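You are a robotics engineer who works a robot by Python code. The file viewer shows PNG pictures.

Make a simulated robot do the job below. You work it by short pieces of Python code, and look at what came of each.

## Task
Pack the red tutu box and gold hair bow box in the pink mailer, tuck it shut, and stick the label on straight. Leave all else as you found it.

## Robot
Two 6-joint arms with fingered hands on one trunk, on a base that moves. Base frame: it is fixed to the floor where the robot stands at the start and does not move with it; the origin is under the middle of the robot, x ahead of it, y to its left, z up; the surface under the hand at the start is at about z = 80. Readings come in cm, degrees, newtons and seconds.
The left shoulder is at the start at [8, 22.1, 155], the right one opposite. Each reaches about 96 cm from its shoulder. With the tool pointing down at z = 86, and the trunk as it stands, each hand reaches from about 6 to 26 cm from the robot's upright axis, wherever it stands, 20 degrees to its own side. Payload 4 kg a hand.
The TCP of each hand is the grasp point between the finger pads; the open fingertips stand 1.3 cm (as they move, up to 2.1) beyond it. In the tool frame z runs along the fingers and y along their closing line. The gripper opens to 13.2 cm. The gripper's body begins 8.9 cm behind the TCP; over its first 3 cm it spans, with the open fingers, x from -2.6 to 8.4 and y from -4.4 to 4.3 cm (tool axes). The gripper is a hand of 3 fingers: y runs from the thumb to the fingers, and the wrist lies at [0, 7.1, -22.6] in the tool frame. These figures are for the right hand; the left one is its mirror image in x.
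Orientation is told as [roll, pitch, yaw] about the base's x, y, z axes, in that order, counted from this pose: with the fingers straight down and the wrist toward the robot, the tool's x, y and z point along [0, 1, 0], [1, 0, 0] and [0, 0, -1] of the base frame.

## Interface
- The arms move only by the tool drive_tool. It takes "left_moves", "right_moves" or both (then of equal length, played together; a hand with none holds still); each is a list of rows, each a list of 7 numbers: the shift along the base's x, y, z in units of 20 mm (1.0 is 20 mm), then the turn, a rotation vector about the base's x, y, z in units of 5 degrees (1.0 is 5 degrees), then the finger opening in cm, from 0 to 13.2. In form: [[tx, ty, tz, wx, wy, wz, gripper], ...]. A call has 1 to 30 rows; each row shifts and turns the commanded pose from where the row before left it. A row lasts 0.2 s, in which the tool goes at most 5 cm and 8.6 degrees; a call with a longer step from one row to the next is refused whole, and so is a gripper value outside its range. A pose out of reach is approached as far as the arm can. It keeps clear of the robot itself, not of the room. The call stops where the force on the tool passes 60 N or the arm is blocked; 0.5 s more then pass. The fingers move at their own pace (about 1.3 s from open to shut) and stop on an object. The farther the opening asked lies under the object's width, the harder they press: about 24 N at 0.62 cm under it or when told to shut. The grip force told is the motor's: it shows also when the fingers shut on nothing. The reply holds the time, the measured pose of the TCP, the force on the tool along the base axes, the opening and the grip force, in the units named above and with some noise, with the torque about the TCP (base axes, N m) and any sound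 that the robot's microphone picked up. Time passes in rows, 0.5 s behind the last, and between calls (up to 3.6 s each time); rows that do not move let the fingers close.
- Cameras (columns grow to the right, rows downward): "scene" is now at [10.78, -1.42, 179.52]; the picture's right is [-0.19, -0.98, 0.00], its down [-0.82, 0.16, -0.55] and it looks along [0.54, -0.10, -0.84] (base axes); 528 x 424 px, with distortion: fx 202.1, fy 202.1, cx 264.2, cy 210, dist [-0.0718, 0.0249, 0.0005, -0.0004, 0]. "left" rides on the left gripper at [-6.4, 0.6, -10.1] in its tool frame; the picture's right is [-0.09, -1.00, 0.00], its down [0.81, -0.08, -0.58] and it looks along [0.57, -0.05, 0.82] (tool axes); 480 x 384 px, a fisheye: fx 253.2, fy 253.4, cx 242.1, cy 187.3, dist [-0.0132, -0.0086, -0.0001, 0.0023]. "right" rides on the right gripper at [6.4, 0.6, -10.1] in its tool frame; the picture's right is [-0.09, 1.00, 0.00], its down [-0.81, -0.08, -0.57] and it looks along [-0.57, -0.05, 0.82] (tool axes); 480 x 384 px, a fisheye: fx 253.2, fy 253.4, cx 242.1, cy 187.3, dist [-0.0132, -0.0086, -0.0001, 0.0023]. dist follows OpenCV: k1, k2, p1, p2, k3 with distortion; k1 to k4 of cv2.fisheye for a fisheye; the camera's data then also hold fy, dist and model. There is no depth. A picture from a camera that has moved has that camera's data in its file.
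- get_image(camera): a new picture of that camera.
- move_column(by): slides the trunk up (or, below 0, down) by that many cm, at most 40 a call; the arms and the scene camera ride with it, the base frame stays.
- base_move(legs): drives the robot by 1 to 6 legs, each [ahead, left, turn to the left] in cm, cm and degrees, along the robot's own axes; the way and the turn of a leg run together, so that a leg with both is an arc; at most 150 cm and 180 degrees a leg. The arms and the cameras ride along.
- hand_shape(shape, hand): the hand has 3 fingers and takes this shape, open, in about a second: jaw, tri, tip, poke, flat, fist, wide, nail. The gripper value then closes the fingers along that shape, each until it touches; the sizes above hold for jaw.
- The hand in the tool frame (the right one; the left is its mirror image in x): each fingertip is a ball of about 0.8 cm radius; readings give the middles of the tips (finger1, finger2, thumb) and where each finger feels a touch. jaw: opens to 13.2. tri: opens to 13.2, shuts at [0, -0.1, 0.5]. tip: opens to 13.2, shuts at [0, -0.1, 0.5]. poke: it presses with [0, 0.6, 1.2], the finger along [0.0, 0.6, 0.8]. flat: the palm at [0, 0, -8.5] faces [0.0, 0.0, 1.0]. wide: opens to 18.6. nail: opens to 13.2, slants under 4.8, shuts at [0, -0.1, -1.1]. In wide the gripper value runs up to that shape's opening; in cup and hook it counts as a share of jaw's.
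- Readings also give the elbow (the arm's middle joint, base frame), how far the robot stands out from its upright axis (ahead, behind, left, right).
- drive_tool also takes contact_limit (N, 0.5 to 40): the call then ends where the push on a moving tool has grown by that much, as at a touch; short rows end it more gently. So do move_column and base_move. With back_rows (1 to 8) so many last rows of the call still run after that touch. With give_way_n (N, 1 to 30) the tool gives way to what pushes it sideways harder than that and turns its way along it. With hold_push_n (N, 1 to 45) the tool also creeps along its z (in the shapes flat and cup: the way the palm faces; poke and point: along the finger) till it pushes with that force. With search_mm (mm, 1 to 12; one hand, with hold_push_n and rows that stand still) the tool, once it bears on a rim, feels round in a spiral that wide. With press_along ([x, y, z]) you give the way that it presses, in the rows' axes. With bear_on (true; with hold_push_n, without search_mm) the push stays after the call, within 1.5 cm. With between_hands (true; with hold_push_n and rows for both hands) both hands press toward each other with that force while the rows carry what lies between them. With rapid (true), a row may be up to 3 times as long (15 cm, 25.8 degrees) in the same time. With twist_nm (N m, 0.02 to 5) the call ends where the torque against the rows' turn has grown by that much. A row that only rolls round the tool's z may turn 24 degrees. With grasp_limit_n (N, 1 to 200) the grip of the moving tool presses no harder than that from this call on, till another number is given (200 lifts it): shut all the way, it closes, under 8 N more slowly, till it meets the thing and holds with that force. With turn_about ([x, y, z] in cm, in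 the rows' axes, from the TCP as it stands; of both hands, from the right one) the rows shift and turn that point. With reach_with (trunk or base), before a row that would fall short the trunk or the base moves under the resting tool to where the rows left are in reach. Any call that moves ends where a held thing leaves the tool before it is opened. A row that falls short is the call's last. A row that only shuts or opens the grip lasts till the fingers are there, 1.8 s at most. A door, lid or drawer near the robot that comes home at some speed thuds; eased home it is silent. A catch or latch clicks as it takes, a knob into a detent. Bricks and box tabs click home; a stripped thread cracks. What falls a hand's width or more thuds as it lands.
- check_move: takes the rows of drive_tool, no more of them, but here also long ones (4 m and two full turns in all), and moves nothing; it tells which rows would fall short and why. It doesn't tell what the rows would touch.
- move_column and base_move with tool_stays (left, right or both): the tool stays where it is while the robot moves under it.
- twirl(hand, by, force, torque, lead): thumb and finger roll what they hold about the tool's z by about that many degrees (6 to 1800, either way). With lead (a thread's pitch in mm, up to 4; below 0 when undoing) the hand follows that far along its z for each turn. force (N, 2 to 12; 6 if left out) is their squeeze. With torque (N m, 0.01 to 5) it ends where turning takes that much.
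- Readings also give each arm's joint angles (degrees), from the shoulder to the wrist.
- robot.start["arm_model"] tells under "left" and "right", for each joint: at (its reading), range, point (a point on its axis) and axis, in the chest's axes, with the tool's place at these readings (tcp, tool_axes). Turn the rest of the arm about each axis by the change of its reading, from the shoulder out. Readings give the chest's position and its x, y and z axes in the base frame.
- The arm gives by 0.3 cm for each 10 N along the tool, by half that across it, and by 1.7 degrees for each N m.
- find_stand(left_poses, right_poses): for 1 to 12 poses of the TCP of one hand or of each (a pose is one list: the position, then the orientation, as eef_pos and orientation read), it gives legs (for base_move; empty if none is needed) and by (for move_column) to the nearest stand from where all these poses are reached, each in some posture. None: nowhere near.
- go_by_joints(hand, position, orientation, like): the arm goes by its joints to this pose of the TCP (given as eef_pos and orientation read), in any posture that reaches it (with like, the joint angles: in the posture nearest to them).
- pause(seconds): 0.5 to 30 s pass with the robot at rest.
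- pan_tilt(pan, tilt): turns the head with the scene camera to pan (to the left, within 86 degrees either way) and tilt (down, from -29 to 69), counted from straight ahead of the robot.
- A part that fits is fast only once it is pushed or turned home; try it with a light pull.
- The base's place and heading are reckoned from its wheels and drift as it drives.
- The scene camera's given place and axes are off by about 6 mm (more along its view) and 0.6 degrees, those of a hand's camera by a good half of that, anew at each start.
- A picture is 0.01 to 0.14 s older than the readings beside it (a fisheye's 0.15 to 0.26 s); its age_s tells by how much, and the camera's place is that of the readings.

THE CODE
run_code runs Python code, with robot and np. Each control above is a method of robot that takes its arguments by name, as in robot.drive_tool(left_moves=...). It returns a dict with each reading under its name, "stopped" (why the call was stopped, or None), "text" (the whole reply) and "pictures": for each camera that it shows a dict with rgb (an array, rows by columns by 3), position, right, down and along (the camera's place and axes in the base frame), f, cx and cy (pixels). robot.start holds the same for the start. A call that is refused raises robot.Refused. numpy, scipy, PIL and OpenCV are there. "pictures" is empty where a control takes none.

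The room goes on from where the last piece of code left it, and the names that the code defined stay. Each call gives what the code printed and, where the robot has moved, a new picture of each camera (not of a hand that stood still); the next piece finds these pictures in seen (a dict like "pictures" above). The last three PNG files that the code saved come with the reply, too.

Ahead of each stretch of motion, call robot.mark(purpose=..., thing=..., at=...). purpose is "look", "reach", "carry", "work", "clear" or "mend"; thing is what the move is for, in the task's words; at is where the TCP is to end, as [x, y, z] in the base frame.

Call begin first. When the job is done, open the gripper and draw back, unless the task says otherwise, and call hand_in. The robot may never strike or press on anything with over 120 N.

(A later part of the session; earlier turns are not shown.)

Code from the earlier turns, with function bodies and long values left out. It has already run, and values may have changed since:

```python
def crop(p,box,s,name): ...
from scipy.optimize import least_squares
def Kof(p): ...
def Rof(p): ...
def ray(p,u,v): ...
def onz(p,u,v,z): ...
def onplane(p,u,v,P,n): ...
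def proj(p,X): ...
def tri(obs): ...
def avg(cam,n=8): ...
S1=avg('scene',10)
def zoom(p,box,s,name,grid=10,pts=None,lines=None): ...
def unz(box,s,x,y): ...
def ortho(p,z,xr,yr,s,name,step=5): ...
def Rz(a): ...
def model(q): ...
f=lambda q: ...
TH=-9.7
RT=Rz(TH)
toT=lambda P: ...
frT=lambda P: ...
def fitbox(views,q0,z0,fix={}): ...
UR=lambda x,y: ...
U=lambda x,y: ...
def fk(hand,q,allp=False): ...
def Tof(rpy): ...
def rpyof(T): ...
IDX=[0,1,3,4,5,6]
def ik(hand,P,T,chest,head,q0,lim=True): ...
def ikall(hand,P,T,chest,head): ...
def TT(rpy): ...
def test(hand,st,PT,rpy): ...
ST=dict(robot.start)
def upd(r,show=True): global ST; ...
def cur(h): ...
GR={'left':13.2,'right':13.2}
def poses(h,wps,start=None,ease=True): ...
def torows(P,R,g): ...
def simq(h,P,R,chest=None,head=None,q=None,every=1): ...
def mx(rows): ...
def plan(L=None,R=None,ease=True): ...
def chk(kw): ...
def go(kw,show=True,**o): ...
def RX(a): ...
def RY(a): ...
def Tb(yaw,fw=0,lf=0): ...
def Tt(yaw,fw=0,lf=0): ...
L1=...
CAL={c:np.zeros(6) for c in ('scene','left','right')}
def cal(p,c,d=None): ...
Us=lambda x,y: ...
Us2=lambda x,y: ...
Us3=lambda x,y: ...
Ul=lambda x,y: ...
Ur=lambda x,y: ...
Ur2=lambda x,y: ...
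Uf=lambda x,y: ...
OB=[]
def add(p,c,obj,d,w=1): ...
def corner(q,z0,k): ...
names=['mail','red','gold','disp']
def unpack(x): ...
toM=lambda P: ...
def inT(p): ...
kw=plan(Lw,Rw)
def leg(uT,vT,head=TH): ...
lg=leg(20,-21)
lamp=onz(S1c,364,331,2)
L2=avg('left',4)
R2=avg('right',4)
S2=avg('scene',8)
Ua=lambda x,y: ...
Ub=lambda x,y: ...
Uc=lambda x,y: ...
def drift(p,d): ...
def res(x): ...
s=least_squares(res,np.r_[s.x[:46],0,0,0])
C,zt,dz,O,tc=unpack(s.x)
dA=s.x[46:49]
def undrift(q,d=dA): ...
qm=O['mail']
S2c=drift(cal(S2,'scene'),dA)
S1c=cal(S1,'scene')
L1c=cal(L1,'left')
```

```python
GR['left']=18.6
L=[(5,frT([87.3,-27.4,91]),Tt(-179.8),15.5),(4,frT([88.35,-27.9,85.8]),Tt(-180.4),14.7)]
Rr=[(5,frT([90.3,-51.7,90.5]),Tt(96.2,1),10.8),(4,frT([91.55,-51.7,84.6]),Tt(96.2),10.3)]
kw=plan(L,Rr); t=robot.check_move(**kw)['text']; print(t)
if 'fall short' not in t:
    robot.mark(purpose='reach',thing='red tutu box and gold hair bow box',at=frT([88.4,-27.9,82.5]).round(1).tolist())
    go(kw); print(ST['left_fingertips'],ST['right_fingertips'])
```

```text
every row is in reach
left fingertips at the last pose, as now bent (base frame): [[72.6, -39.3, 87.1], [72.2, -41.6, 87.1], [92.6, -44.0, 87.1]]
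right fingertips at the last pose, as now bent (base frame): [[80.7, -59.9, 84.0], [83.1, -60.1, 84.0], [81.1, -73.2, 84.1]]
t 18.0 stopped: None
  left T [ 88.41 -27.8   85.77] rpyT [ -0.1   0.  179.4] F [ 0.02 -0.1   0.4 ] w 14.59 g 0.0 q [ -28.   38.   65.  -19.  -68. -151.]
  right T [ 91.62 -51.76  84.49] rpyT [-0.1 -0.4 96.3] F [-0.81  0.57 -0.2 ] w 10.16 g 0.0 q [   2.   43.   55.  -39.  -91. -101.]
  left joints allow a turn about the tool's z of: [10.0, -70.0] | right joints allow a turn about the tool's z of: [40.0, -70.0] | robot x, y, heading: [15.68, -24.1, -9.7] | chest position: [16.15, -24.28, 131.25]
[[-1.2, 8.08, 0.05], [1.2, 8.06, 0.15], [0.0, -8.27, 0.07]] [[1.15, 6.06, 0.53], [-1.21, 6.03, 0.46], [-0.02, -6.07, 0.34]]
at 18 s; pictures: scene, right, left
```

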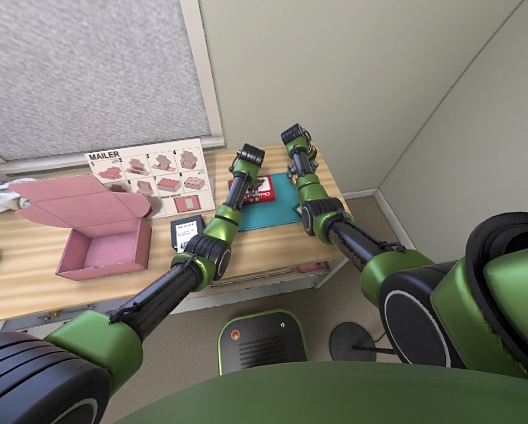

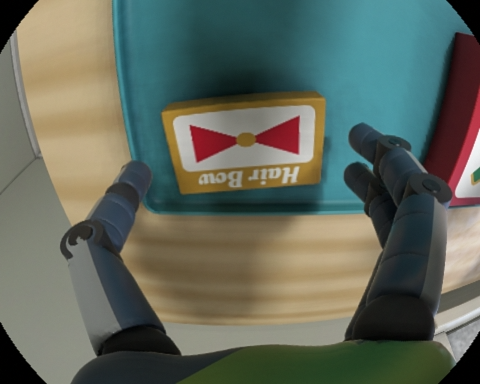

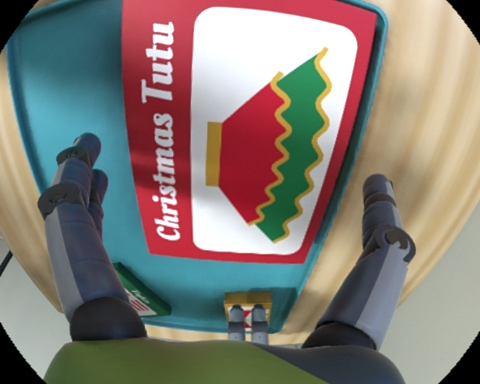

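```python
L3=cal(seen['left'],'left'); R3=cal(seen['right'],'right')
print('red',[toT(onz(L3,*uv,83.4)) for uv in [(148,253),(305,263),(123,20),(372,25)]])
print('gold',[toT(onz(R3,*uv,81.85)) for uv in [(162,112),(326,98),(320,183),(180,194)]])
def tips(h):
    P,T,_=cur(h); return np.array(ST[h+'_fingertips'])@T.T+P
print(toT(tips('left')),toT(tips('right')))
print(proj(L3,tips('left')),proj(R3,tips('right')))
```

```text
red [array([ 81.89, -37.35,  83.4 ]), array([ 95.06, -37.37,  83.4 ]), array([ 82.17, -20.23,  83.4 ]), array([ 94.89, -19.24,  83.4 ])]
gold [array([ 89.4 , -56.23,  81.85]), array([ 88.47, -47.56,  81.85]), array([ 93.87, -47.  ,  81.85]), array([ 94.79, -55.79,  81.85])]
[[ 80.34 -26.52  85.72]
 [ 80.34 -28.92  85.62]
 [ 96.68 -27.89  85.7 ]] [[ 89.81 -45.86  84.  ]
 [ 92.16 -45.63  84.07]
 [ 92.31 -57.79  84.11]]
[[ 82.71 146.58]
 [ 92.61 182.98]
 [377.78 188.9 ]] [[366.09 139.53]
 [359.55 180.13]
 [130.48 180.89]]
at 18 s; pictures: none, as the robot has not moved
```

```python
L=[(4,frT([88.4,-27.9,82.45]),Tt(-180.3),14.6)]
Rr=[(4,frT([91.62,-51.65,81.8]),Tt(96.2),10.2)]
GR['left']=14.6; GR['right']=10.2
r=go(plan(L,Rr),contact_limit=5)
if r['stopped'] is None:
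    r=go(dict(left_moves=[[0]*6+[11.0]],right_moves=[[0]*6+[7.0]]),grasp_limit_n=12)
    print(r['text'])
```

```text
t 20.0 stopped: None
  left T [ 88.43 -27.87  82.48] rpyT [ -0.1  -0.1 179.9] F [ 0.61 -0.61  0.5 ] w 14.58 g 0.1 q [ -28.   38.   60.  -20.  -63. -148.]
  right T [ 91.42 -51.61  81.79] rpyT [-0.2  0.2 96.3] F [ 0.36  0.87 -0.1 ] w 10.14 g 0.0 q [  1.  43.  51. -40. -88. -98.]
  left joints allow a turn about the tool's z of: [20.0, -60.0] | right joints allow a turn about the tool's z of: [30.0, -70.0] | robot x, y, heading: [15.68, -24.1, -9.7] | chest position: [16.3, -24.36, 131.26]
t 21.3 stopped: None
  left T [ 88.35 -27.81  82.65] rpyT [ -0.1  -0.2 179.9] F [ 1.09 -0.42  3.4 ] w 12.42 g 12.0 q [ -28.   38.   60.  -20.  -63. -148.]
  right T [ 91.44 -51.67  81.85] rpyT [-0.2  0.1 96.3] F [-0.25 -0.35  1.5 ] w 8.39 g 12.4 q [  1.  43.  51. -40. -88. -98.]
  left_mean force: [0.28, -0.04, 1.28] | left_touch: [[-1.16, 6.65, -1.17], [1.25, 6.6, -1.22], [0.0, -6.05, -1.22]] | right_mean force: [-0.1, -0.19, 0.29] | right_touch: [[1.15, 4.55, 0.7], [-1.08, 4.5, 0.62], [-0.03, -4.45, 0.35]] | left joints allow a turn about the tool's z of: [20.0, -60.0] | right joints allow a turn about the tool's z of: [30.0, -70.0] | robot x, y, heading: [15.68, -24.1, -9.7] | chest position: [16.25, -24.35, 131.26]
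t: 21.3
left_eef_pos: [82.4, -42.3, 82.65]
left_orientation: [-0.1, -0.2, 170.2]
left_wrist_force: [1.0, -0.6, 3.4]
left_mean force: [0.28, -0.04, 1.28]
left_wrist_torque: [0.02, 0.12, 0.01]
left_width: 12.42
left_gripper_force: 12.0
left_shape: wide
left_fingertips: [[-1.18, 7.37, 0.57], [1.23, 7.39, 0.54], [-0.02, -6.99, 0.29]]
left_touch: [[-1.16, 6.65, -1.17], [1.25, 6.6, -1.22], [0.0, -6.05, -1.22]]
left_joint angles: [-28.4, 38.2, 0.0, 60.2, -20.0, -63.3, -148.5]
left_elbow: [47.98, -20.04, 104.21]
right_eef_pos: [81.43, -66.34, 81.85]
right_orientation: [-0.2, 0.1, 86.6]
right_wrist_force: [-0.3, -0.3, 1.5]
right_mean force: [-0.1, -0.19, 0.29]
right_wrist_torque: [0.08, 0.01, -0.02]
right_width: 8.39
right_gripper_force: 12.4
right_shape: jaw
right_fingertips: [[1.25, 4.95, 0.52], [-1.13, 4.98, 0.47], [0.01, -5.12, 0.43]]
right_touch: [[1.15, 4.55, 0.7], [-1.08, 4.5, 0.62], [-0.03, -4.45, 0.35]]
right_joint angles: [1.3, 42.7, 0.0, 50.9, -39.8, -87.6, -97.8]
right_elbow: [47.75, -52.73, 106.2]
left joints allow a turn about the tool's z of: [20.0, -60.0]
right joints allow a turn about the tool's z of: [30.0, -70.0]
trunk travel left (down, up): [-56.2, 27.8]
robot x, y, heading: [15.68, -24.1, -9.7]
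stands out: [76.7, 29.0, 31.7, 38.3]
chest position: [16.25, -24.35, 131.26]
chest axes: [[0.9859, -0.1675, -0.0033], [0.1675, 0.9859, 0.0008], [0.0031, -0.0014, 1.0]]
head pan, tilt: [-10.9, 56.7]
at 21 s; pictures: scene, right, left
```

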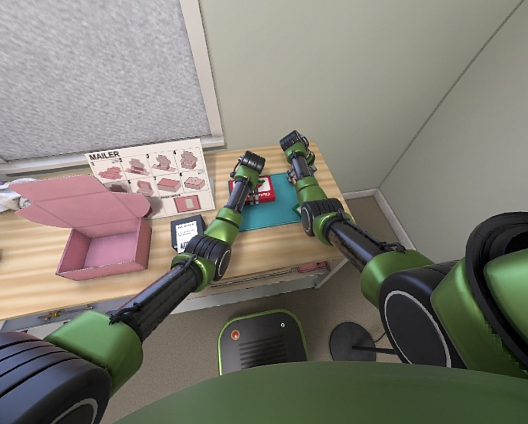

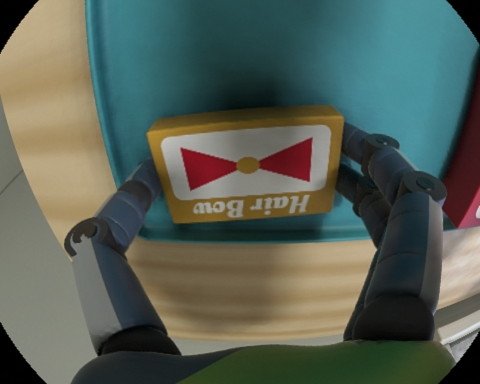

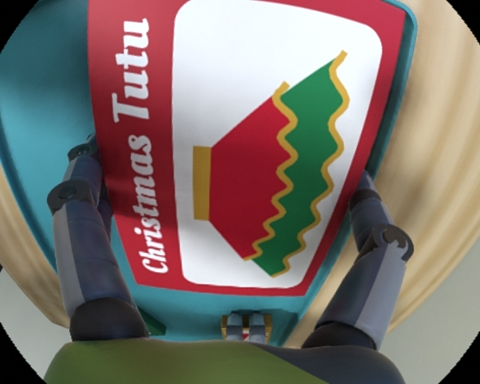

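```python
def Tzy(z,y):
    z=np.array(z,float); z/=np.linalg.norm(z); y=np.array(y,float); y-=z*(y@z); y/=np.linalg.norm(y); return np.c_[np.cross(y,z),y,z]
def test2(hand,st,PT,Tm):
    ch=frT([st[0]+.3,st[1],st[2]])
    o=[np.round(q[IDX]).astype(int).tolist() for q in ikall(hand,frT(PT),RT@Tm,ch,TH)]
    return [q for q in o if q[4]<0] or o
def wingpose(side,phi,psi,tilt,r=6.,h=11.):
    s=side; p=np.array([77.2-r*np.sin(np.radians(phi)),29.2+s*(11.6+r*np.cos(np.radians(phi))),89+h])
    a=np.radians(psi); t=np.radians(tilt)
    z=[np.sin(a)*np.cos(t),-s*np.cos(a)*np.cos(t),-np.sin(t)]; y=[-np.cos(a),-s*np.sin(a),0]
    return p,Tzy(z,y)
for st in [(12,27,149),(6,27,149),(12,27,140)]:
    print(st)
    print(' red',test2('left',st,(68.7,29.2,82.6),Tb(180)),test2('left',st,(67,29.2,97),Tb(180,15)),'gold',test2('right',st,(68.7,28,85),Tb(180)),test2('right',st,(66,20,97),Tb(165)))
    for ph,ps in [(0,0),(55,55),(120,55)]:
        print(' wing',ph,test2('left',st,*wingpose(1,ph,ps,35)),test2('right',st,*wingpose(-1,ph,ps,35)))
    print(' flap',test2('right',st,(62,27,104.5),Tb(0,45)),test2('right',st,(61,27,97),Tb(0,100)),test2('right',st,(61,27,92),Tb(0,65)),test2('right',st,(62,27,90),Tb(0,45)))
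    print(' label',test2('right',st,(62.5,-1.3,87.3),Tb(0,85)),test2('right',st,(63,27,91),Tb(0,70)),test2('left',st,(72,27,90),Tb(-120,20)))
```

```text
(12, 27, 149)
 red [[-26, 14, 68, -22, -47, -144]] [[-30, 3, 102, -29, -58, -145]] gold [[-29, 16, 70, -23, -52, -142]] [[-23, 8, 100, -24, -76, -143]]
 wing 0 [[18, 24, 67, 61, -66, 170]] [[13, 22, 70, -121, 62, -7]]
 wing 55 [[0, -8, 106, -16, -37, -96]] [[-8, -7, 106, -26, -39, -85]]
 wing 120 [[-11, -7, 106, -31, -41, -80]] [[-18, -5, 104, -38, -45, -72]]
 flap [] [[-51, -12, 89, -62, -50, 82]] [[-43, -9, 99, -17, -73, 46]] [[-35, 0, 95, -3, -91, 35]]
 label [[17, -19, 88, 26, -27, -36]] [[-42, -7, 94, -22, -65, 48]] [[-35, 19, 69, -52, -80, -73]]
(6, 27, 149)
 red [[-23, 25, 52, -22, -41, -145]] [[-26, 11, 92, -27, -54, -148]] gold [[-26, 26, 54, -23, -46, -143]] [[-20, 17, 89, -23, -72, -144]]
 wing 0 [[16, 36, 47, 64, -60, 163]] [[12, 33, 51, 62, -57, 167]]
 wing 55 [[0, 1, 97, -17, -36, -96]] [[-6, 2, 96, -25, -38, -86]]
 wing 120 [[-9, 2, 96, -29, -40, -82]] [[-16, 3, 95, -36, -43, -74]]
 flap [[-31, 11, 106, -3, -113, 30]] [[-43, -6, 83, -59, -43, 76]] [[-37, -2, 92, -15, -71, 39]] [[-31, 8, 86, -2, -90, 31]]
 label [[13, -11, 81, 20, -27, -28]] [[-36, 0, 86, -19, -62, 42]] [[-31, 29, 54, -53, -74, -71]]
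(12, 27, 140)
 red [[-26, 12, 85, -18, -62, -151]] [[-30, 7, 113, -26, -71, -153]] gold [[-29, 15, 86, -20, -66, -149]] [[-23, 13, 110, -23, -89, -149]]
 wing 0 [[18, 24, 81, -124, 73, 3]] [[13, 22, 84, -126, 70, 7]]
 wing 55 [[0, -5, 119, -12, -51, -102]] [[-8, -5, 119, -21, -53, -93]]
 wing 120 [[-11, -5, 119, -24, -55, -90]] [[-18, -3, 117, -31, -58, -83]]
 flap [] [[-51, -15, 107, -53, -58, 67]] [[-43, -8, 114, -17, -87, 41]] [[-35, 1, 109, -3, -106, 34]]
 label [[17, -24, 107, 18, -41, -26]] [[-42, -8, 109, -20, -79, 42]] [[-35, 19, 84, -51, -90, -85]]
at 21 s; pictures: none, as the robot has not moved
```

```python
robot.mark(purpose='carry',thing='red tutu box and gold hair bow box',at=frT([68.7,29.2,82.7]).round(1).tolist())
r=upd(robot.move_column(by=17))
print(ST['left_fingertips'])
```

```text
t 23.9 stopped: None
  left T [ 88.33 -27.96  99.21] rpyT [ -0.1  -0.1 179.9] F [ 0.03  1.02 -1.  ] w 12.43 g 12.0 q [ -28.   38.   61.  -20.  -64. -148.]
  right T [ 91.58 -51.68  98.62] rpyT [-0.2  0.2 96.3] F [-0.25 -0.35  0.1 ] w 8.37 g 12.2 q [  1.  42.  52. -40. -88. -98.]
  left_touch: [[-1.19, 6.57, -1.09], [1.15, 6.7, -1.25], [0.07, -6.04, -1.22]] | right_touch: [[1.18, 4.53, 0.46], [-1.25, 4.46, 0.5], [0.05, -4.35, 0.37]] | robot x, y, heading: [15.68, -24.1, -9.7] | chest position: [16.32, -24.36, 148.01]
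[[-1.18, 7.37, 0.57], [1.23, 7.39, 0.54], [-0.02, -6.88, 0.32]]
at 24 s; pictures: scene, right, left
```

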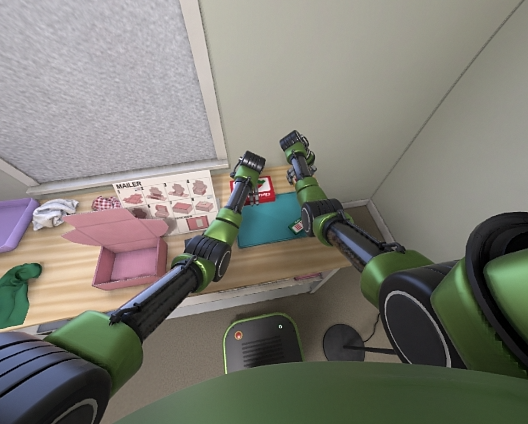

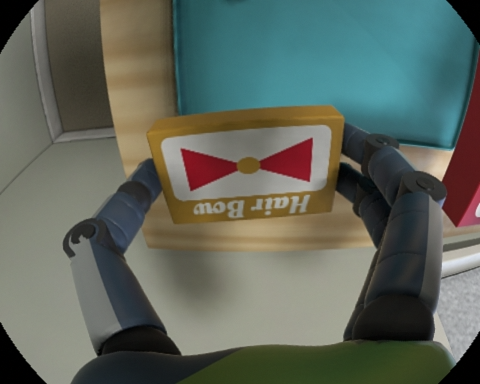

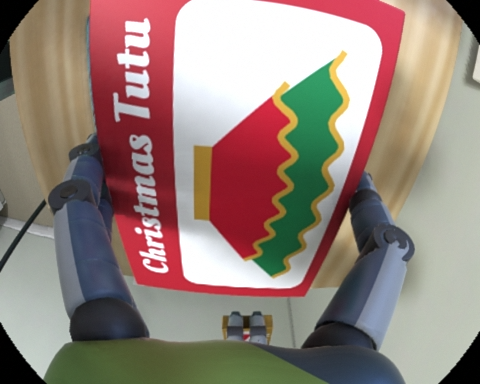

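```python
GR['left']=11.0; GR['right']=7.0
L=[(10,frT([71,-19,98]),Tt(-180,10),11.0)]
Rr=[(10,frT([72,-47,98]),Tt(142,5),7.0)]
simq('left',*poses('left',L)[:2],every=5); simq('right',*poses('right',Rr)[:2],every=5)
kw=plan(L,Rr); t=robot.check_move(**kw)['text']; print(t)
if 'fall short' not in t:
    r=go(kw)
    if r['stopped'] is None:
        lg=leg(6,27); print(lg); upd(robot.base_move(legs=[lg]))
```

```text
0 [ -28.   39.   58.  -20.  -62. -148.] 0.0
5 [ -30.   19.   89.  -22.  -68. -150.] 0.0
10 [ -32.    1.  109.  -26.  -67. -148.] 0.0
0 [  1.  44.  48. -40. -87. -97.] 0.0
5 [  -0.   19.   89.  -35.  -84. -122.] 0.0
10 [  -1.   -0.  112.  -25.  -76. -142.] 0.0
every row is in reach
left fingertips at the last pose, as now bent (base frame): [[59.9, -28.1, 96.4], [59.5, -30.5, 96.5], [73.6, -31.7, 99.2]]
right fingertips at the last pose, as now bent (base frame): [[58.8, -55.6, 97.3], [60.6, -54.0, 97.4], [66.5, -62.3, 98.2]]
t 26.3 stopped: None
  left T [ 70.96 -18.83  98.15] rpyT [  0.1  10.1 179.8] F [ 0.51 -0.01 -1.2 ] w 12.43 g 11.5 q [ -32.    1.  110.  -26.  -68. -148.]
  right T [ 71.92 -46.83  98.38] rpyT [ -2.8   4.  141.6] F [ 0.82 -0.67  0.4 ] w 8.37 g 12.2 q [  -1.   -0.  113.  -25.  -76. -142.]
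  left_touch: [[-1.08, 6.61, -1.04], [1.24, 6.79, -1.25], [0.07, -6.11, -1.17]] | right_touch: [[1.2, 4.56, 0.49], [-1.16, 4.49, 0.53], [-0.02, -4.41, 0.49]] | left joints allow a turn about the tool's z of: [20.0, -80.0] | right joints allow a turn about the tool's z of: [60.0, -20.0] | robot x, y, heading: [15.68, -24.1, -9.7] | chest position: [16.06, -24.2, 147.85]
[-13.516424442829786, 48.11354013346212, 0.0]
t 30.1 stopped: None
  left T [57.63 28.99 98.24] rpyT [ -0.1  10.  179.6] F [ 0.46 -0.33 -1.6 ] w 12.43 g 12.3 q [ -32.    1.  110.  -26.  -68. -148.]
  right T [58.54  0.93 98.39] rpyT [ -2.8   3.9 141.4] F [-0.59 -0.71 -0.2 ] w 8.37 g 11.7 q [  -1.   -0.  113.  -25.  -77. -142.]
  left_touch: [[-1.11, 6.64, -1.1], [1.26, 6.72, -1.2], [0.02, -6.03, -1.2]] | right_touch: [[1.18, 4.47, 0.58], [-1.1, 4.56, 0.45], [-0.05, -4.37, 0.39]] | robot x, y, heading: [10.8, 25.92, -9.7] | chest position: [11.04, 25.36, 148.02]
at 30 s; pictures: scene, right, left
```

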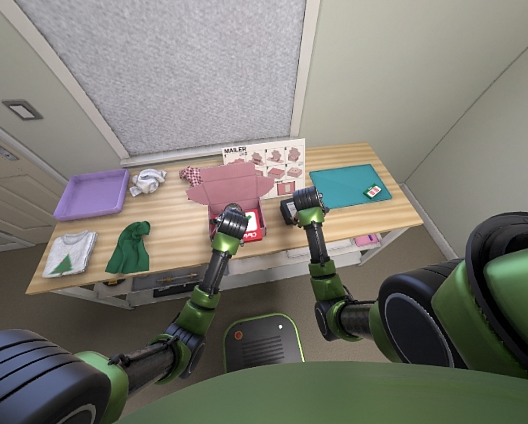

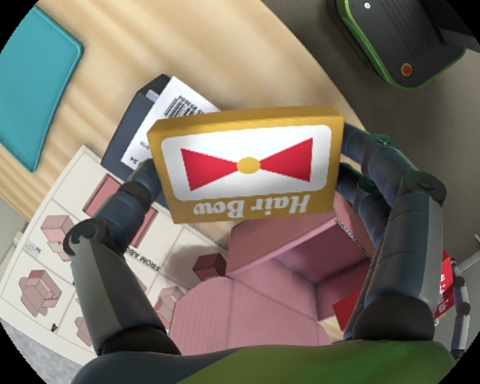

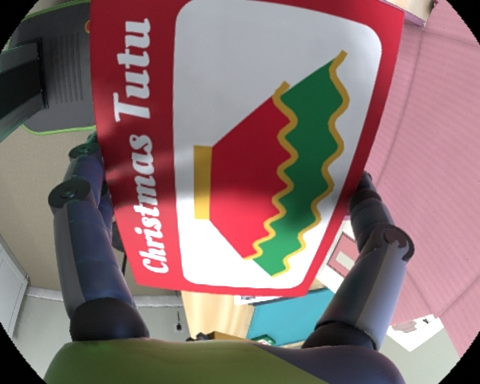

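```python
S4=avg('scene',8); R4=avg('right',4); L4=avg('left',4)
def boxlines(q,z0,n=8):
    E=[('fbl','fbr'),('ftl','ftr'),('btl','btr'),('ftl','btl'),('ftr','btr'),('fbl','ftl'),('fbr','ftr'),('bbr','btr'),('fbr','bbr'),('fbl','bbl'),('bbl','btl')]
    return [np.linspace(corner(q,z0,a),corner(q,z0,b),n) for a,b in E]
def overlay(p,c,box,s,name,lines3,grid=10):
    pc=cal(p,c); zoom(p,box,s,name,grid,lines=[proj(pc,l) for l in lines3])
LL=boxlines(O['mail'],zt)+boxlines(O['disp'],zt)
zoom(S4,(175,130,335,260),8,'a.png',10)
zoom(R4,(60,60,400,360),4,'b.png',10)
overlay(R4,'right',(60,60,400,360),4,'c.png',LL)
```

```text
at 30 s; pictures: a.png, b.png, c.png
```

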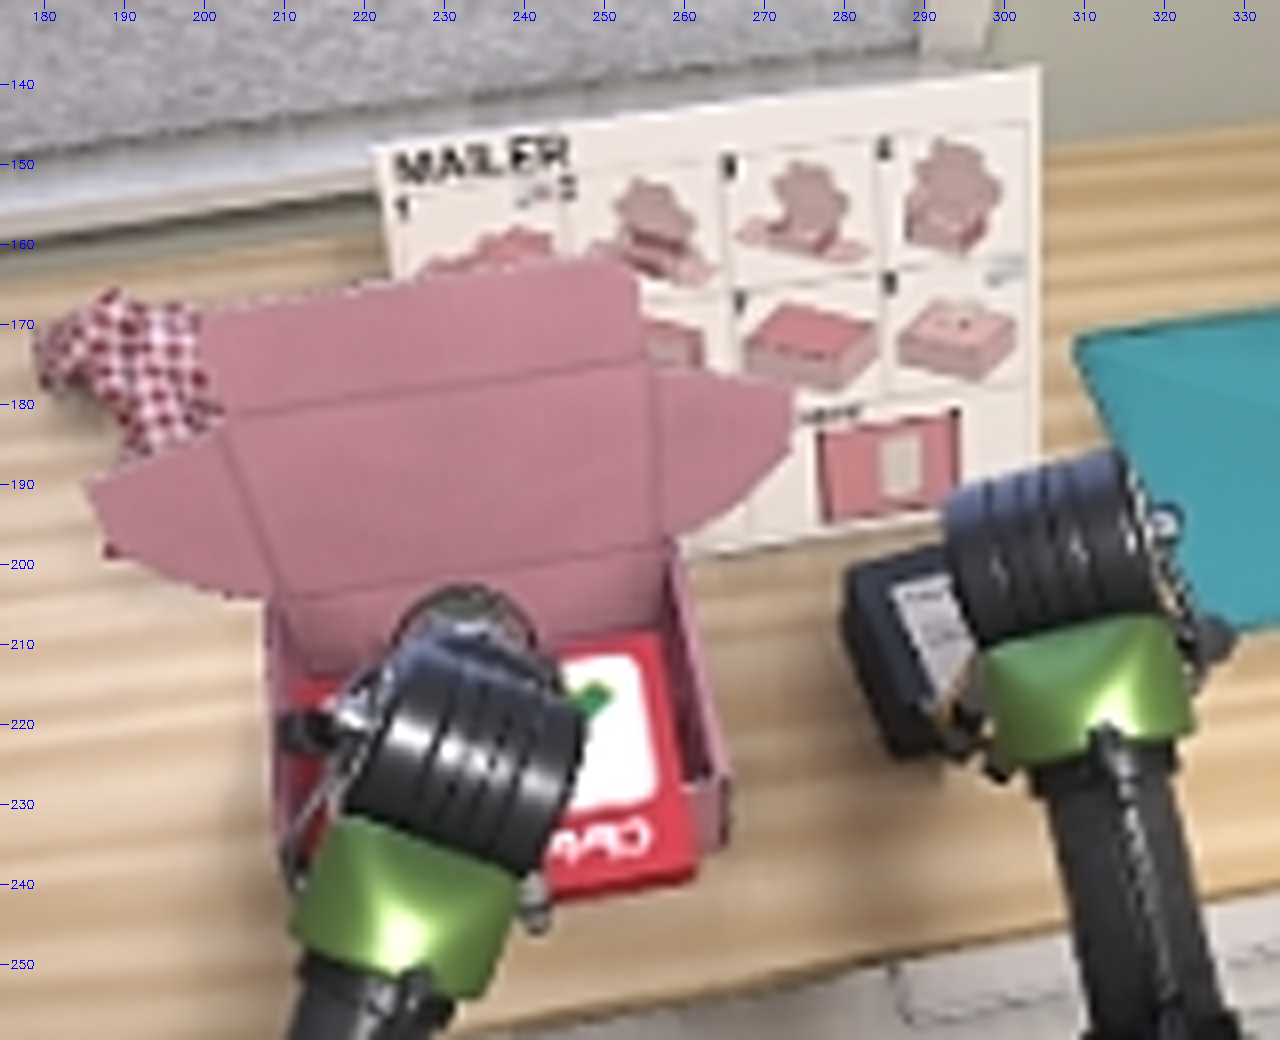

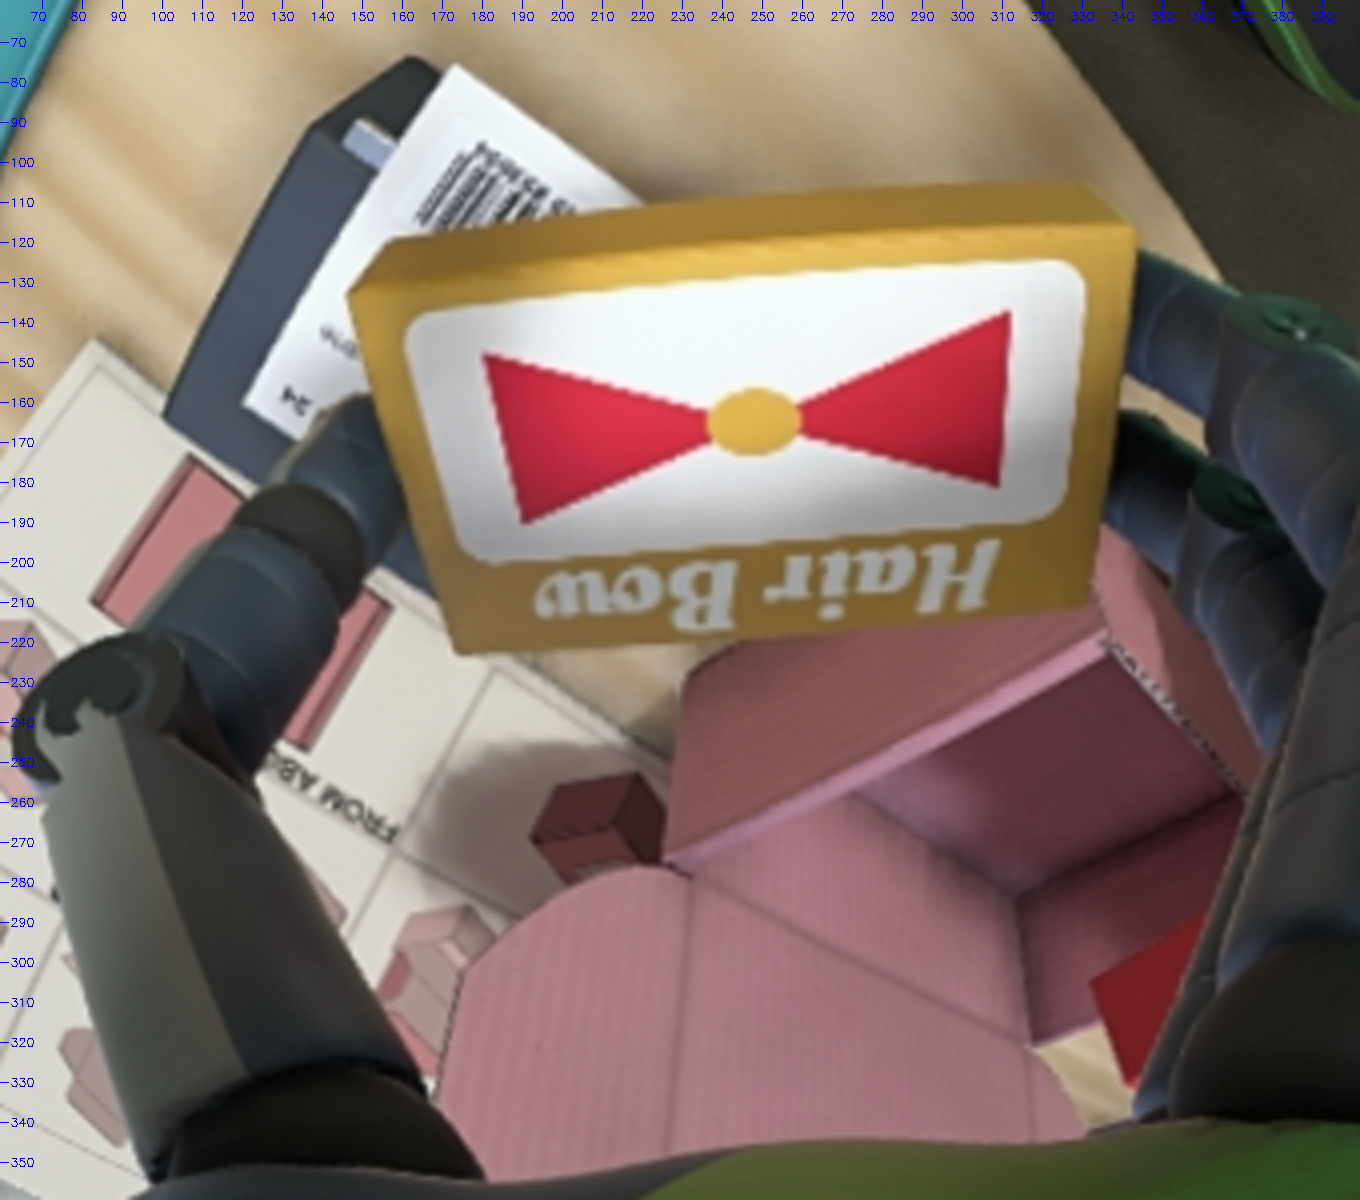

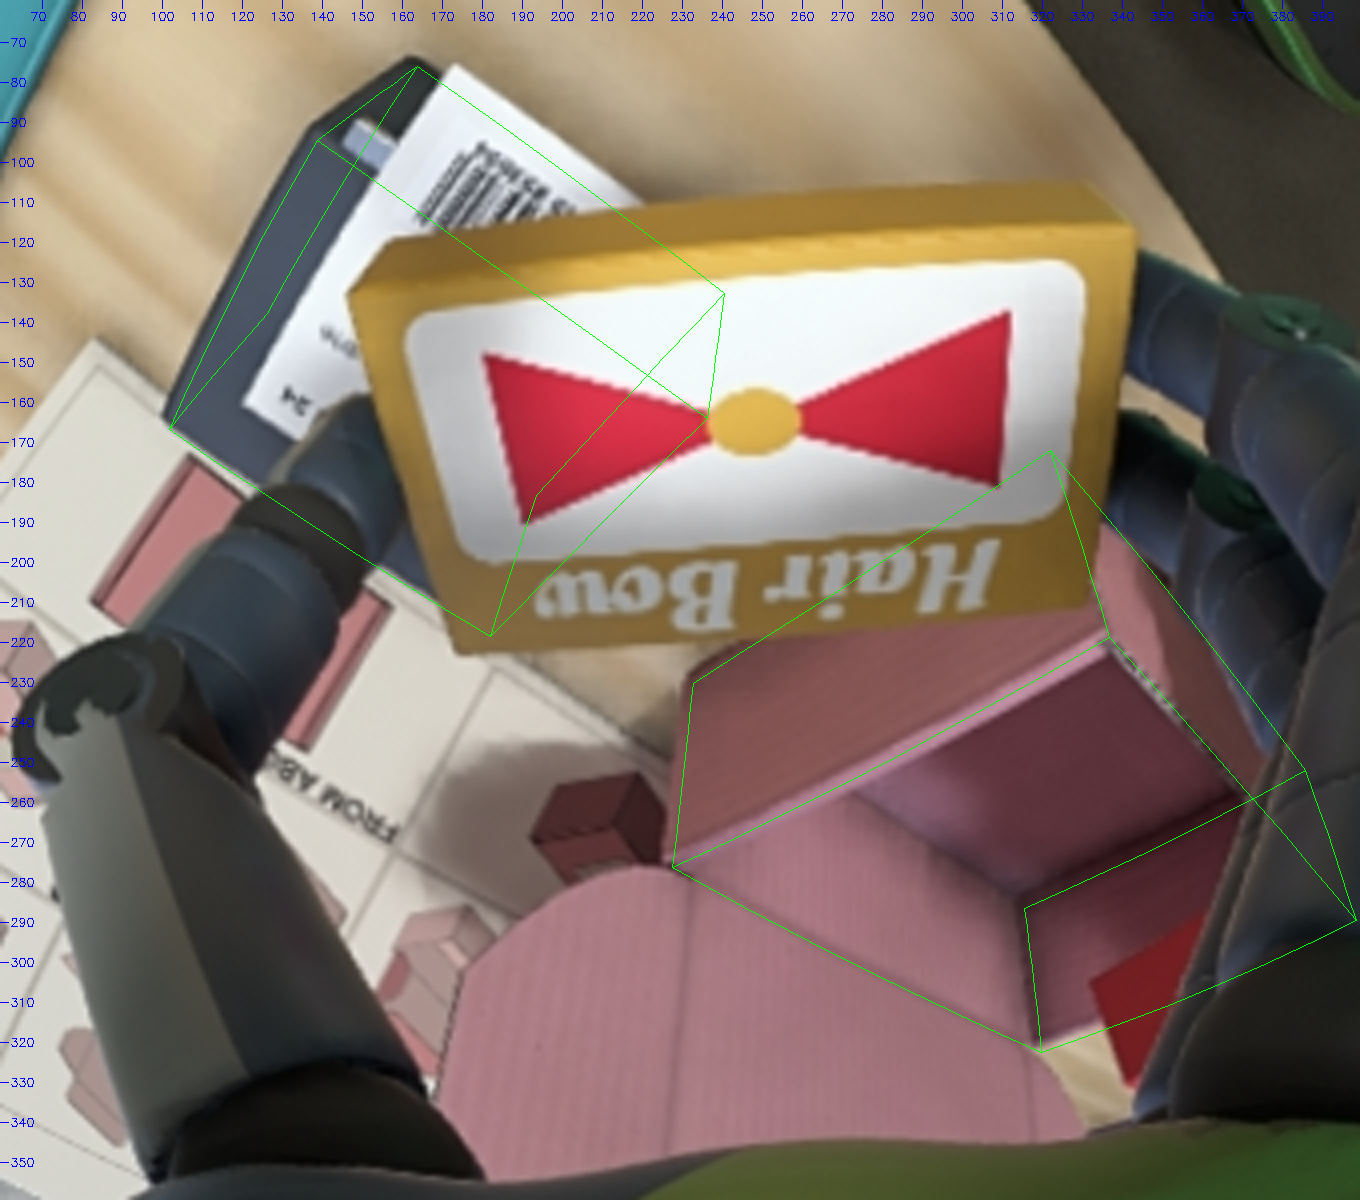

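```python
Ud=lambda x,y:unz((60,60),4,x,y); Ue=lambda x,y:unz((175,130),8,x,y)
frM0=lambda P:np.array([qm[0],qm[1],zt])+Rz(qm[2])@np.array(P,float)
ob=[(R4,'right',corner(O['mail'],zt,'btr'),Ud(663,862)),(R4,'right',corner(O['mail'],zt,'bbr'),Ud(686,677)),(R4,'right',corner(O['mail'],zt,'ftr'),Ud(1102,629)),(R4,'right',corner(O['mail'],zt,'btl'),Ud(1036,1047)),
 (R4,'right',corner(O['disp'],zt,'fbr'),Ud(411,54)),(R4,'right',corner(O['disp'],zt,'ftr'),Ud(309,128)),(R4,'right',corner(O['disp'],zt,'btr'),Ud(162,416)),
 (S4,'scene',corner(O['mail'],zt,'btl'),Ue(264,598)),(S4,'scene',corner(O['mail'],zt,'btr'),Ue(676,538)),(S4,'scene',corner(O['mail'],zt,'ftr'),Ue(729,781)),(S4,'scene',corner(O['mail'],zt,'fbr'),Ue(722,849)),
 (S4,'scene',frM0([8.5,11.55,25.9]),Ue(224,420)),(S4,'scene',frM0([8.5,-11.55,25.9]),Ue(648,357)),(S4,'scene',corner(O['disp'],zt,'btl'),Ue(845,566))]
cM=np.array([qm[0],qm[1],0])
mv=lambda X,d:Rz(d[2])@(X-cM)+cM+[d[0],d[1],0]
for sel in (ob[:7],ob[7:],ob):
    sB=least_squares(lambda d:np.concatenate([proj(cal(p,c),mv(X,d))[0]-uv for p,c,X,uv in sel]),[0,0,0]); print(sB.x,np.round(sB.fun,1))
dB=sB.x
MO=mv(np.array([qm[0],qm[1],zt]),dB); MA=qm[2]+dB[2]
frM=lambda P:MO+np.array(P,float)@Rz(MA).T
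toM=lambda P:(np.array(P,float)-MO)@Rz(MA)
def Tm(yaw,fw=0,lf=0): return Rz(MA)@Tb(yaw,fw,lf)
print('mailer',toT(MO),MA-TH)
zoom(L4,(360,0,480,130),6,'a.png',10,pts=proj(cal(L4,'left'),frM([[8.5,11.6,9],[8.5,11.6,12],[8.5,11.6,15],[8.5,5,9],[8.5,0,9],[8.6,12.9,9]])))
P,T,_=cur('left'); L4c=cal(L4,'left')
for uv in [(134,284),(303,295),(404,12),(92,20)]:
    X=onplane(L4c,*uv,P+T@[0,0,-1.2],T[:,2]); print(T.T@(X-P))
```

```text
[-0.03 -0.39 -0.28] [ 0.3 -0.  -0.  -0.   0.5  0.3 -0.1  0.9 -0.1  0.2 -0.1 -0.4 -0.6  0.4]
[ 0.25 -0.34 -0.86] [-0.  -0.1  0.1 -0.1 -0.1 -0.1  0.5 -0.1 -0.8 -0.3  0.   0.3  0.5  0. ]
[ 0.01 -0.39 -0.35] [ 0.1  0.1 -0.1  0.   0.4  0.5 -0.3  1.   0.   0.2 -0.  -0.4 -0.6  0.4  0.   0.5  0.2  0.1  0.3  0.1  0.9  0.1 -0.8  0.3  0.1  0.5  0.5  0.1]
mailer [68.64 29.02 79.89] 0.1756985089122498
[ 9.17  6.59 -1.2 ]
[ 8.97 -5.72 -1.2 ]
[-9.03 -5.82 -1.2 ]
[-7.33  6.07 -1.2 ]
at 30 s; pictures: a.png
```

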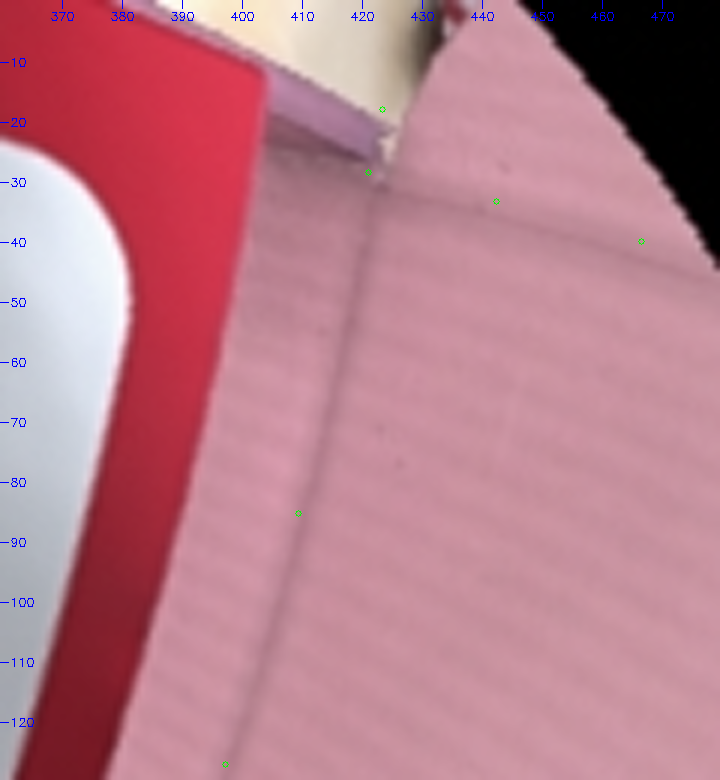

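```python
robot.mark(purpose='carry',thing='red tutu box',at=frM([.24,0,2.8]).round(1).tolist())
L=[(6,frM([-1.8,0,15.5]),Tm(180,2),11.0),(4,frM([.22,0,12.0]),Tm(180,0),11.0)]
kw=plan(L); t=robot.check_move(**kw)['text']; print(t)
if 'fall short' not in t:
    go(kw); print(toM(cur('left')[0]),toM(tips('left')))
    L5=avg('left',3)
    overlay(L5,'left',(0,0,480,384),2.5,'a.png',[np.linspace(frM([-8.36,12,9.03]),frM([-8.36,-12,9.03]),20),np.linspace(frM([8.4,12,9.03]),frM([8.4,-12,9.03]),20),np.linspace(frM([8.4,-12,9.03]),frM([-8.4,-12,9.03]),20)],20)
```

```text
every row is in reach
left fingertips at the last pose, as now bent (base frame): [[65.6, 19.5, 91.4], [65.2, 17.1, 91.4], [79.5, 16.0, 91.6]]
t 32.6 stopped: None
  left T [68.77 29.12 91.99] rpyT [  0.    0.4 179.9] F [-0.56 -0.3  -1.9 ] w 12.43 g 11.6 q [ -23.   20.   77.  -17.  -60. -154.]
  right T [58.5   0.96 98.41] rpyT [ -2.8   3.9 141.4] F [ 0.08 -0.49 -0.1 ] w 8.37 g 12.0 q [  -1.   -0.  114.  -25.  -77. -142.]
  left_touch: [[-1.08, 6.64, -1.11], [1.17, 6.71, -1.13], [-0.05, -6.11, -1.21]] | right_touch: [[1.22, 4.5, 0.47], [-1.16, 4.58, 0.55], [-0.04, -4.44, 0.43]] | left joints allow a turn about the tool's z of: [10.0, -130.0] | robot x, y, heading: [10.8, 25.91, -9.7] | chest position: [11.09, 25.39, 148.02]
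[ 0.13  0.1  12.1 ] [[-7.23  1.32 11.48]
 [-7.27 -1.09 11.51]
 [ 7.01  0.09 11.83]]
at 33 s; pictures: scene, left, a.png
```

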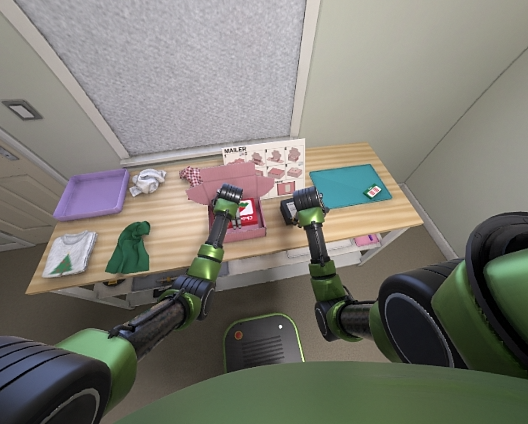

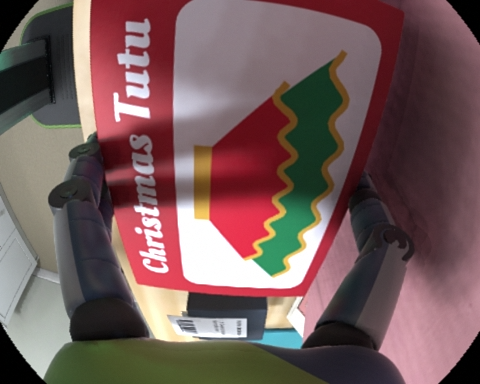

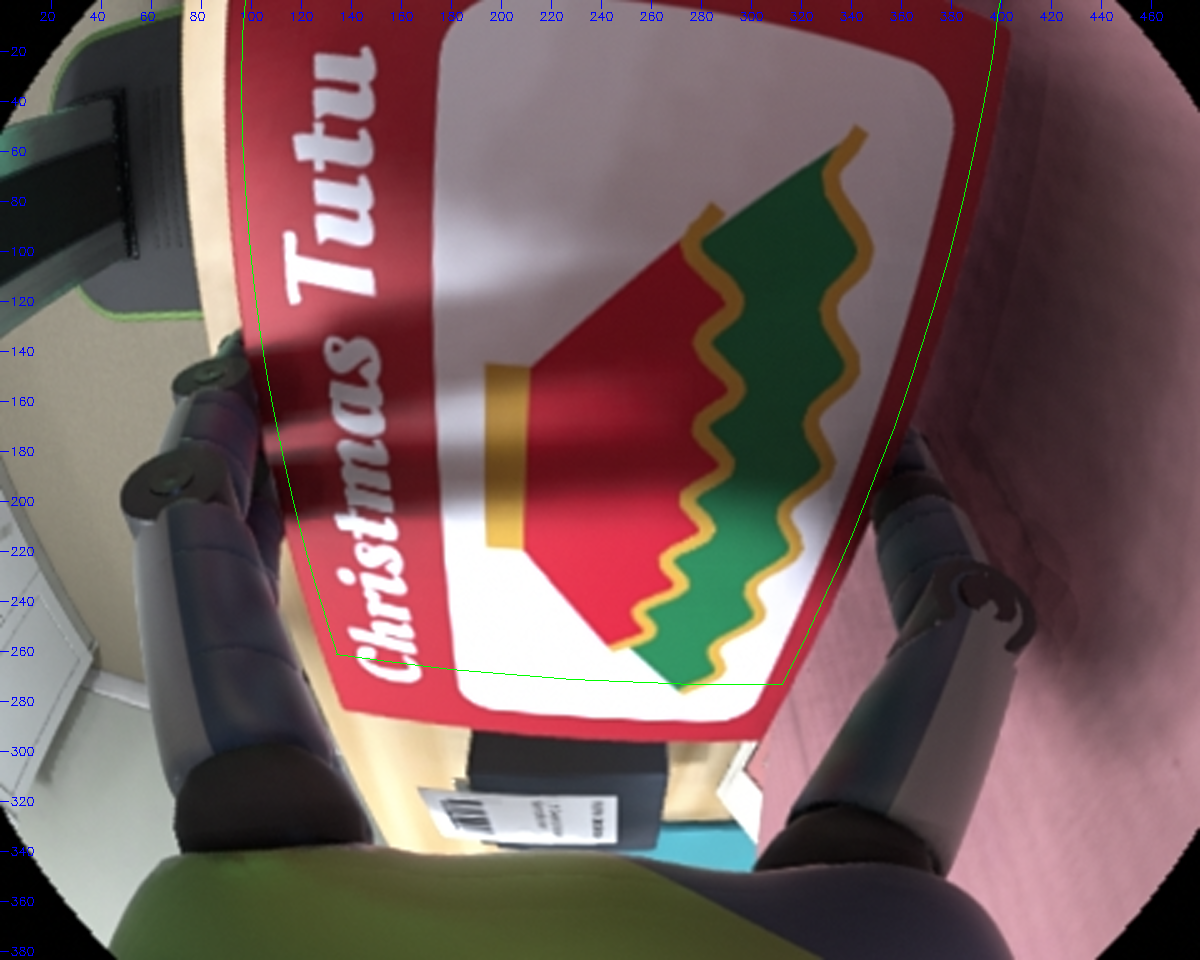

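```python
L=[(2,frM([.3,0,10]),Tm(180,0),11.0),(8,frM([.28,0,2.45]),Tm(180,0),11.0)]
r=go(plan(L),contact_limit=4); print(toM(cur('left')[0]),toM(tips('left')))
```

```text
t 36.9 stopped: None
  left T [69.04 28.9  82.56] rpyT [   0.    -0.2 -179.5] F [0.57 0.2  2.4 ] w 12.43 g 12.0 q [ -23.   24.   56.  -21.  -44. -146.]
  right T [58.34  0.87 98.39] rpyT [ -2.7   4.  141.2] F [ 0.28 -0.46 -0.1 ] w 8.3 g 11.7 q [  -1.   -0.  114.  -25.  -77. -142.]
  left_touch: [[-1.06, 6.56, -1.04], [1.2, 6.74, -1.09], [-0.04, -6.13, -1.21]] | right_touch: [[1.21, 4.46, 0.43], [-1.08, 4.51, 0.49], [-0.07, -4.47, 0.37]] | left joints allow a turn about the tool's z of: [10.0, -60.0] | robot x, y, heading: [10.8, 25.91, -9.7] | chest position: [11.01, 25.41, 148.03]
[ 0.4  -0.13  2.67] [[-6.98  1.01  2.13]
 [-6.99 -1.4   2.16]
 [ 7.28 -0.07  2.33]]
at 37 s; pictures: scene, left
```

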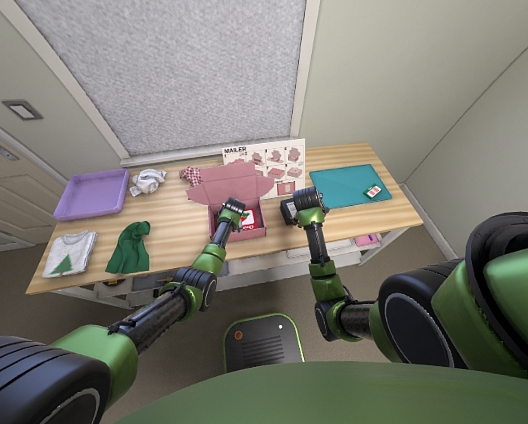

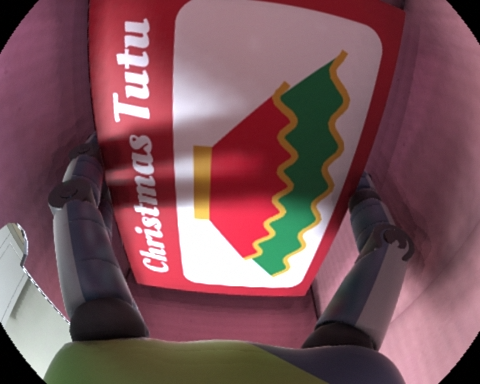

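```python
robot.mark(purpose='clear',thing='red tutu box',at=frM([0,0,12]).round(1).tolist())
d=(frM([.05,0,2.67])-frM([.33,0,2.55]))/2
r=go(dict(left_moves=[[*d,0,0,0,13.05],[0,0,0,0,0,0,13.05],[0,0,0,0,0,0,13.05]])); print(toM(tips('left')))
if not r.get('left_touch') or all(t is None for t in r['left_touch']) :
    r=go(plan([(3,frM([.03,0,6]),Tm(180),13.05),(4,frM([-.05,0,12.5]),Tm(180),12.3)])); print(toM(tips('left')))
```

```text
t 38.2 stopped: None
  left T [68.67 28.99 82.4 ] rpyT [   0.    -0.3 -179.5] F [ 0.05 -0.3   3.6 ] w 13.13 g 0.1 q [ -23.   23.   57.  -21.  -44. -146.]
  right T [58.37  0.86 98.37] rpyT [ -2.8   4.  141.4] F [-1.2 -0.1  0.9] w 8.3 g 12.1 q [  -1.   -0.  114.  -25.  -77. -142.]
  left_mean force: [0.95, -0.34, 2.02] | left_touch: [[-1.13, 6.57, -1.12], [1.26, 6.57, -1.1], [0.01, -6.39, -1.22]] | right_mean force: [0.31, 0.35, -0.4] | right_touch: [[1.09, 4.54, 0.47], [-1.11, 4.49, 0.51], [-0.02, -4.45, 0.33]] | left joints allow a turn about the tool's z of: [10.0, -60.0] | robot x, y, heading: [10.81, 25.91, -9.7] | chest position: [11.05, 25.38, 148.02]
[[-7.61  1.09  2.22]
 [-7.42 -1.3   2.11]
 [ 7.39 -0.03  2.21]]
at 38 s; pictures: scene, left
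```

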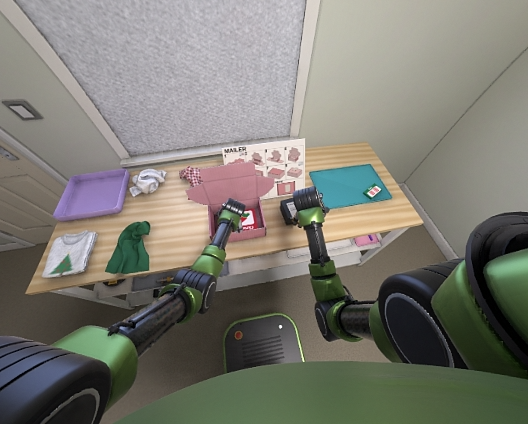

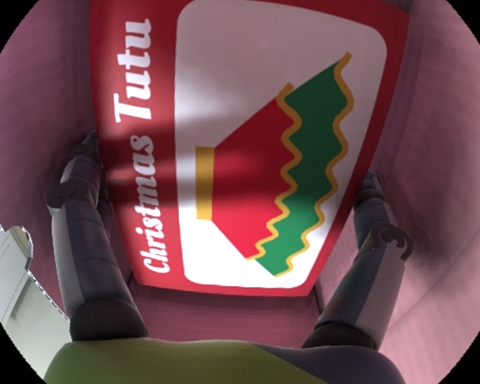

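```python
r=go(plan([(4,frM([.1,0,5.8]),Tm(180.3),13.05)])); print(toM(tips('left')))
```

```text
t 39.8 stopped: None
  left T [68.6  29.05 85.72] rpyT [   0.1   -0.3 -179.5] F [ 0.05 -0.3  -1.3 ] w 12.83 g 0.2 q [ -23.   22.   65.  -19.  -50. -149.]
  right T [58.38  0.95 98.36] rpyT [ -2.8   4.  141.4] F [ 0.04 -0.81  0.8 ] w 8.3 g 12.2 q [  -1.   -0.  114.  -25.  -77. -142.]
  left_touch: [[-1.22, 6.6, -0.96], [1.16, 6.63, -0.96], [0.0, -6.39, -1.03]] | right_touch: [[1.24, 4.57, 0.48], [-1.09, 4.5, 0.44], [0.0, -4.35, 0.34]] | left joints allow a turn about the tool's z of: [10.0, -80.0] | robot x, y, heading: [10.8, 25.91, -9.7] | chest position: [11.1, 25.32, 147.98]
[[-7.5   1.14  5.4 ]
 [-7.56 -1.19  5.32]
 [ 7.2   0.12  5.47]]
at 40 s; pictures: scene, left
```

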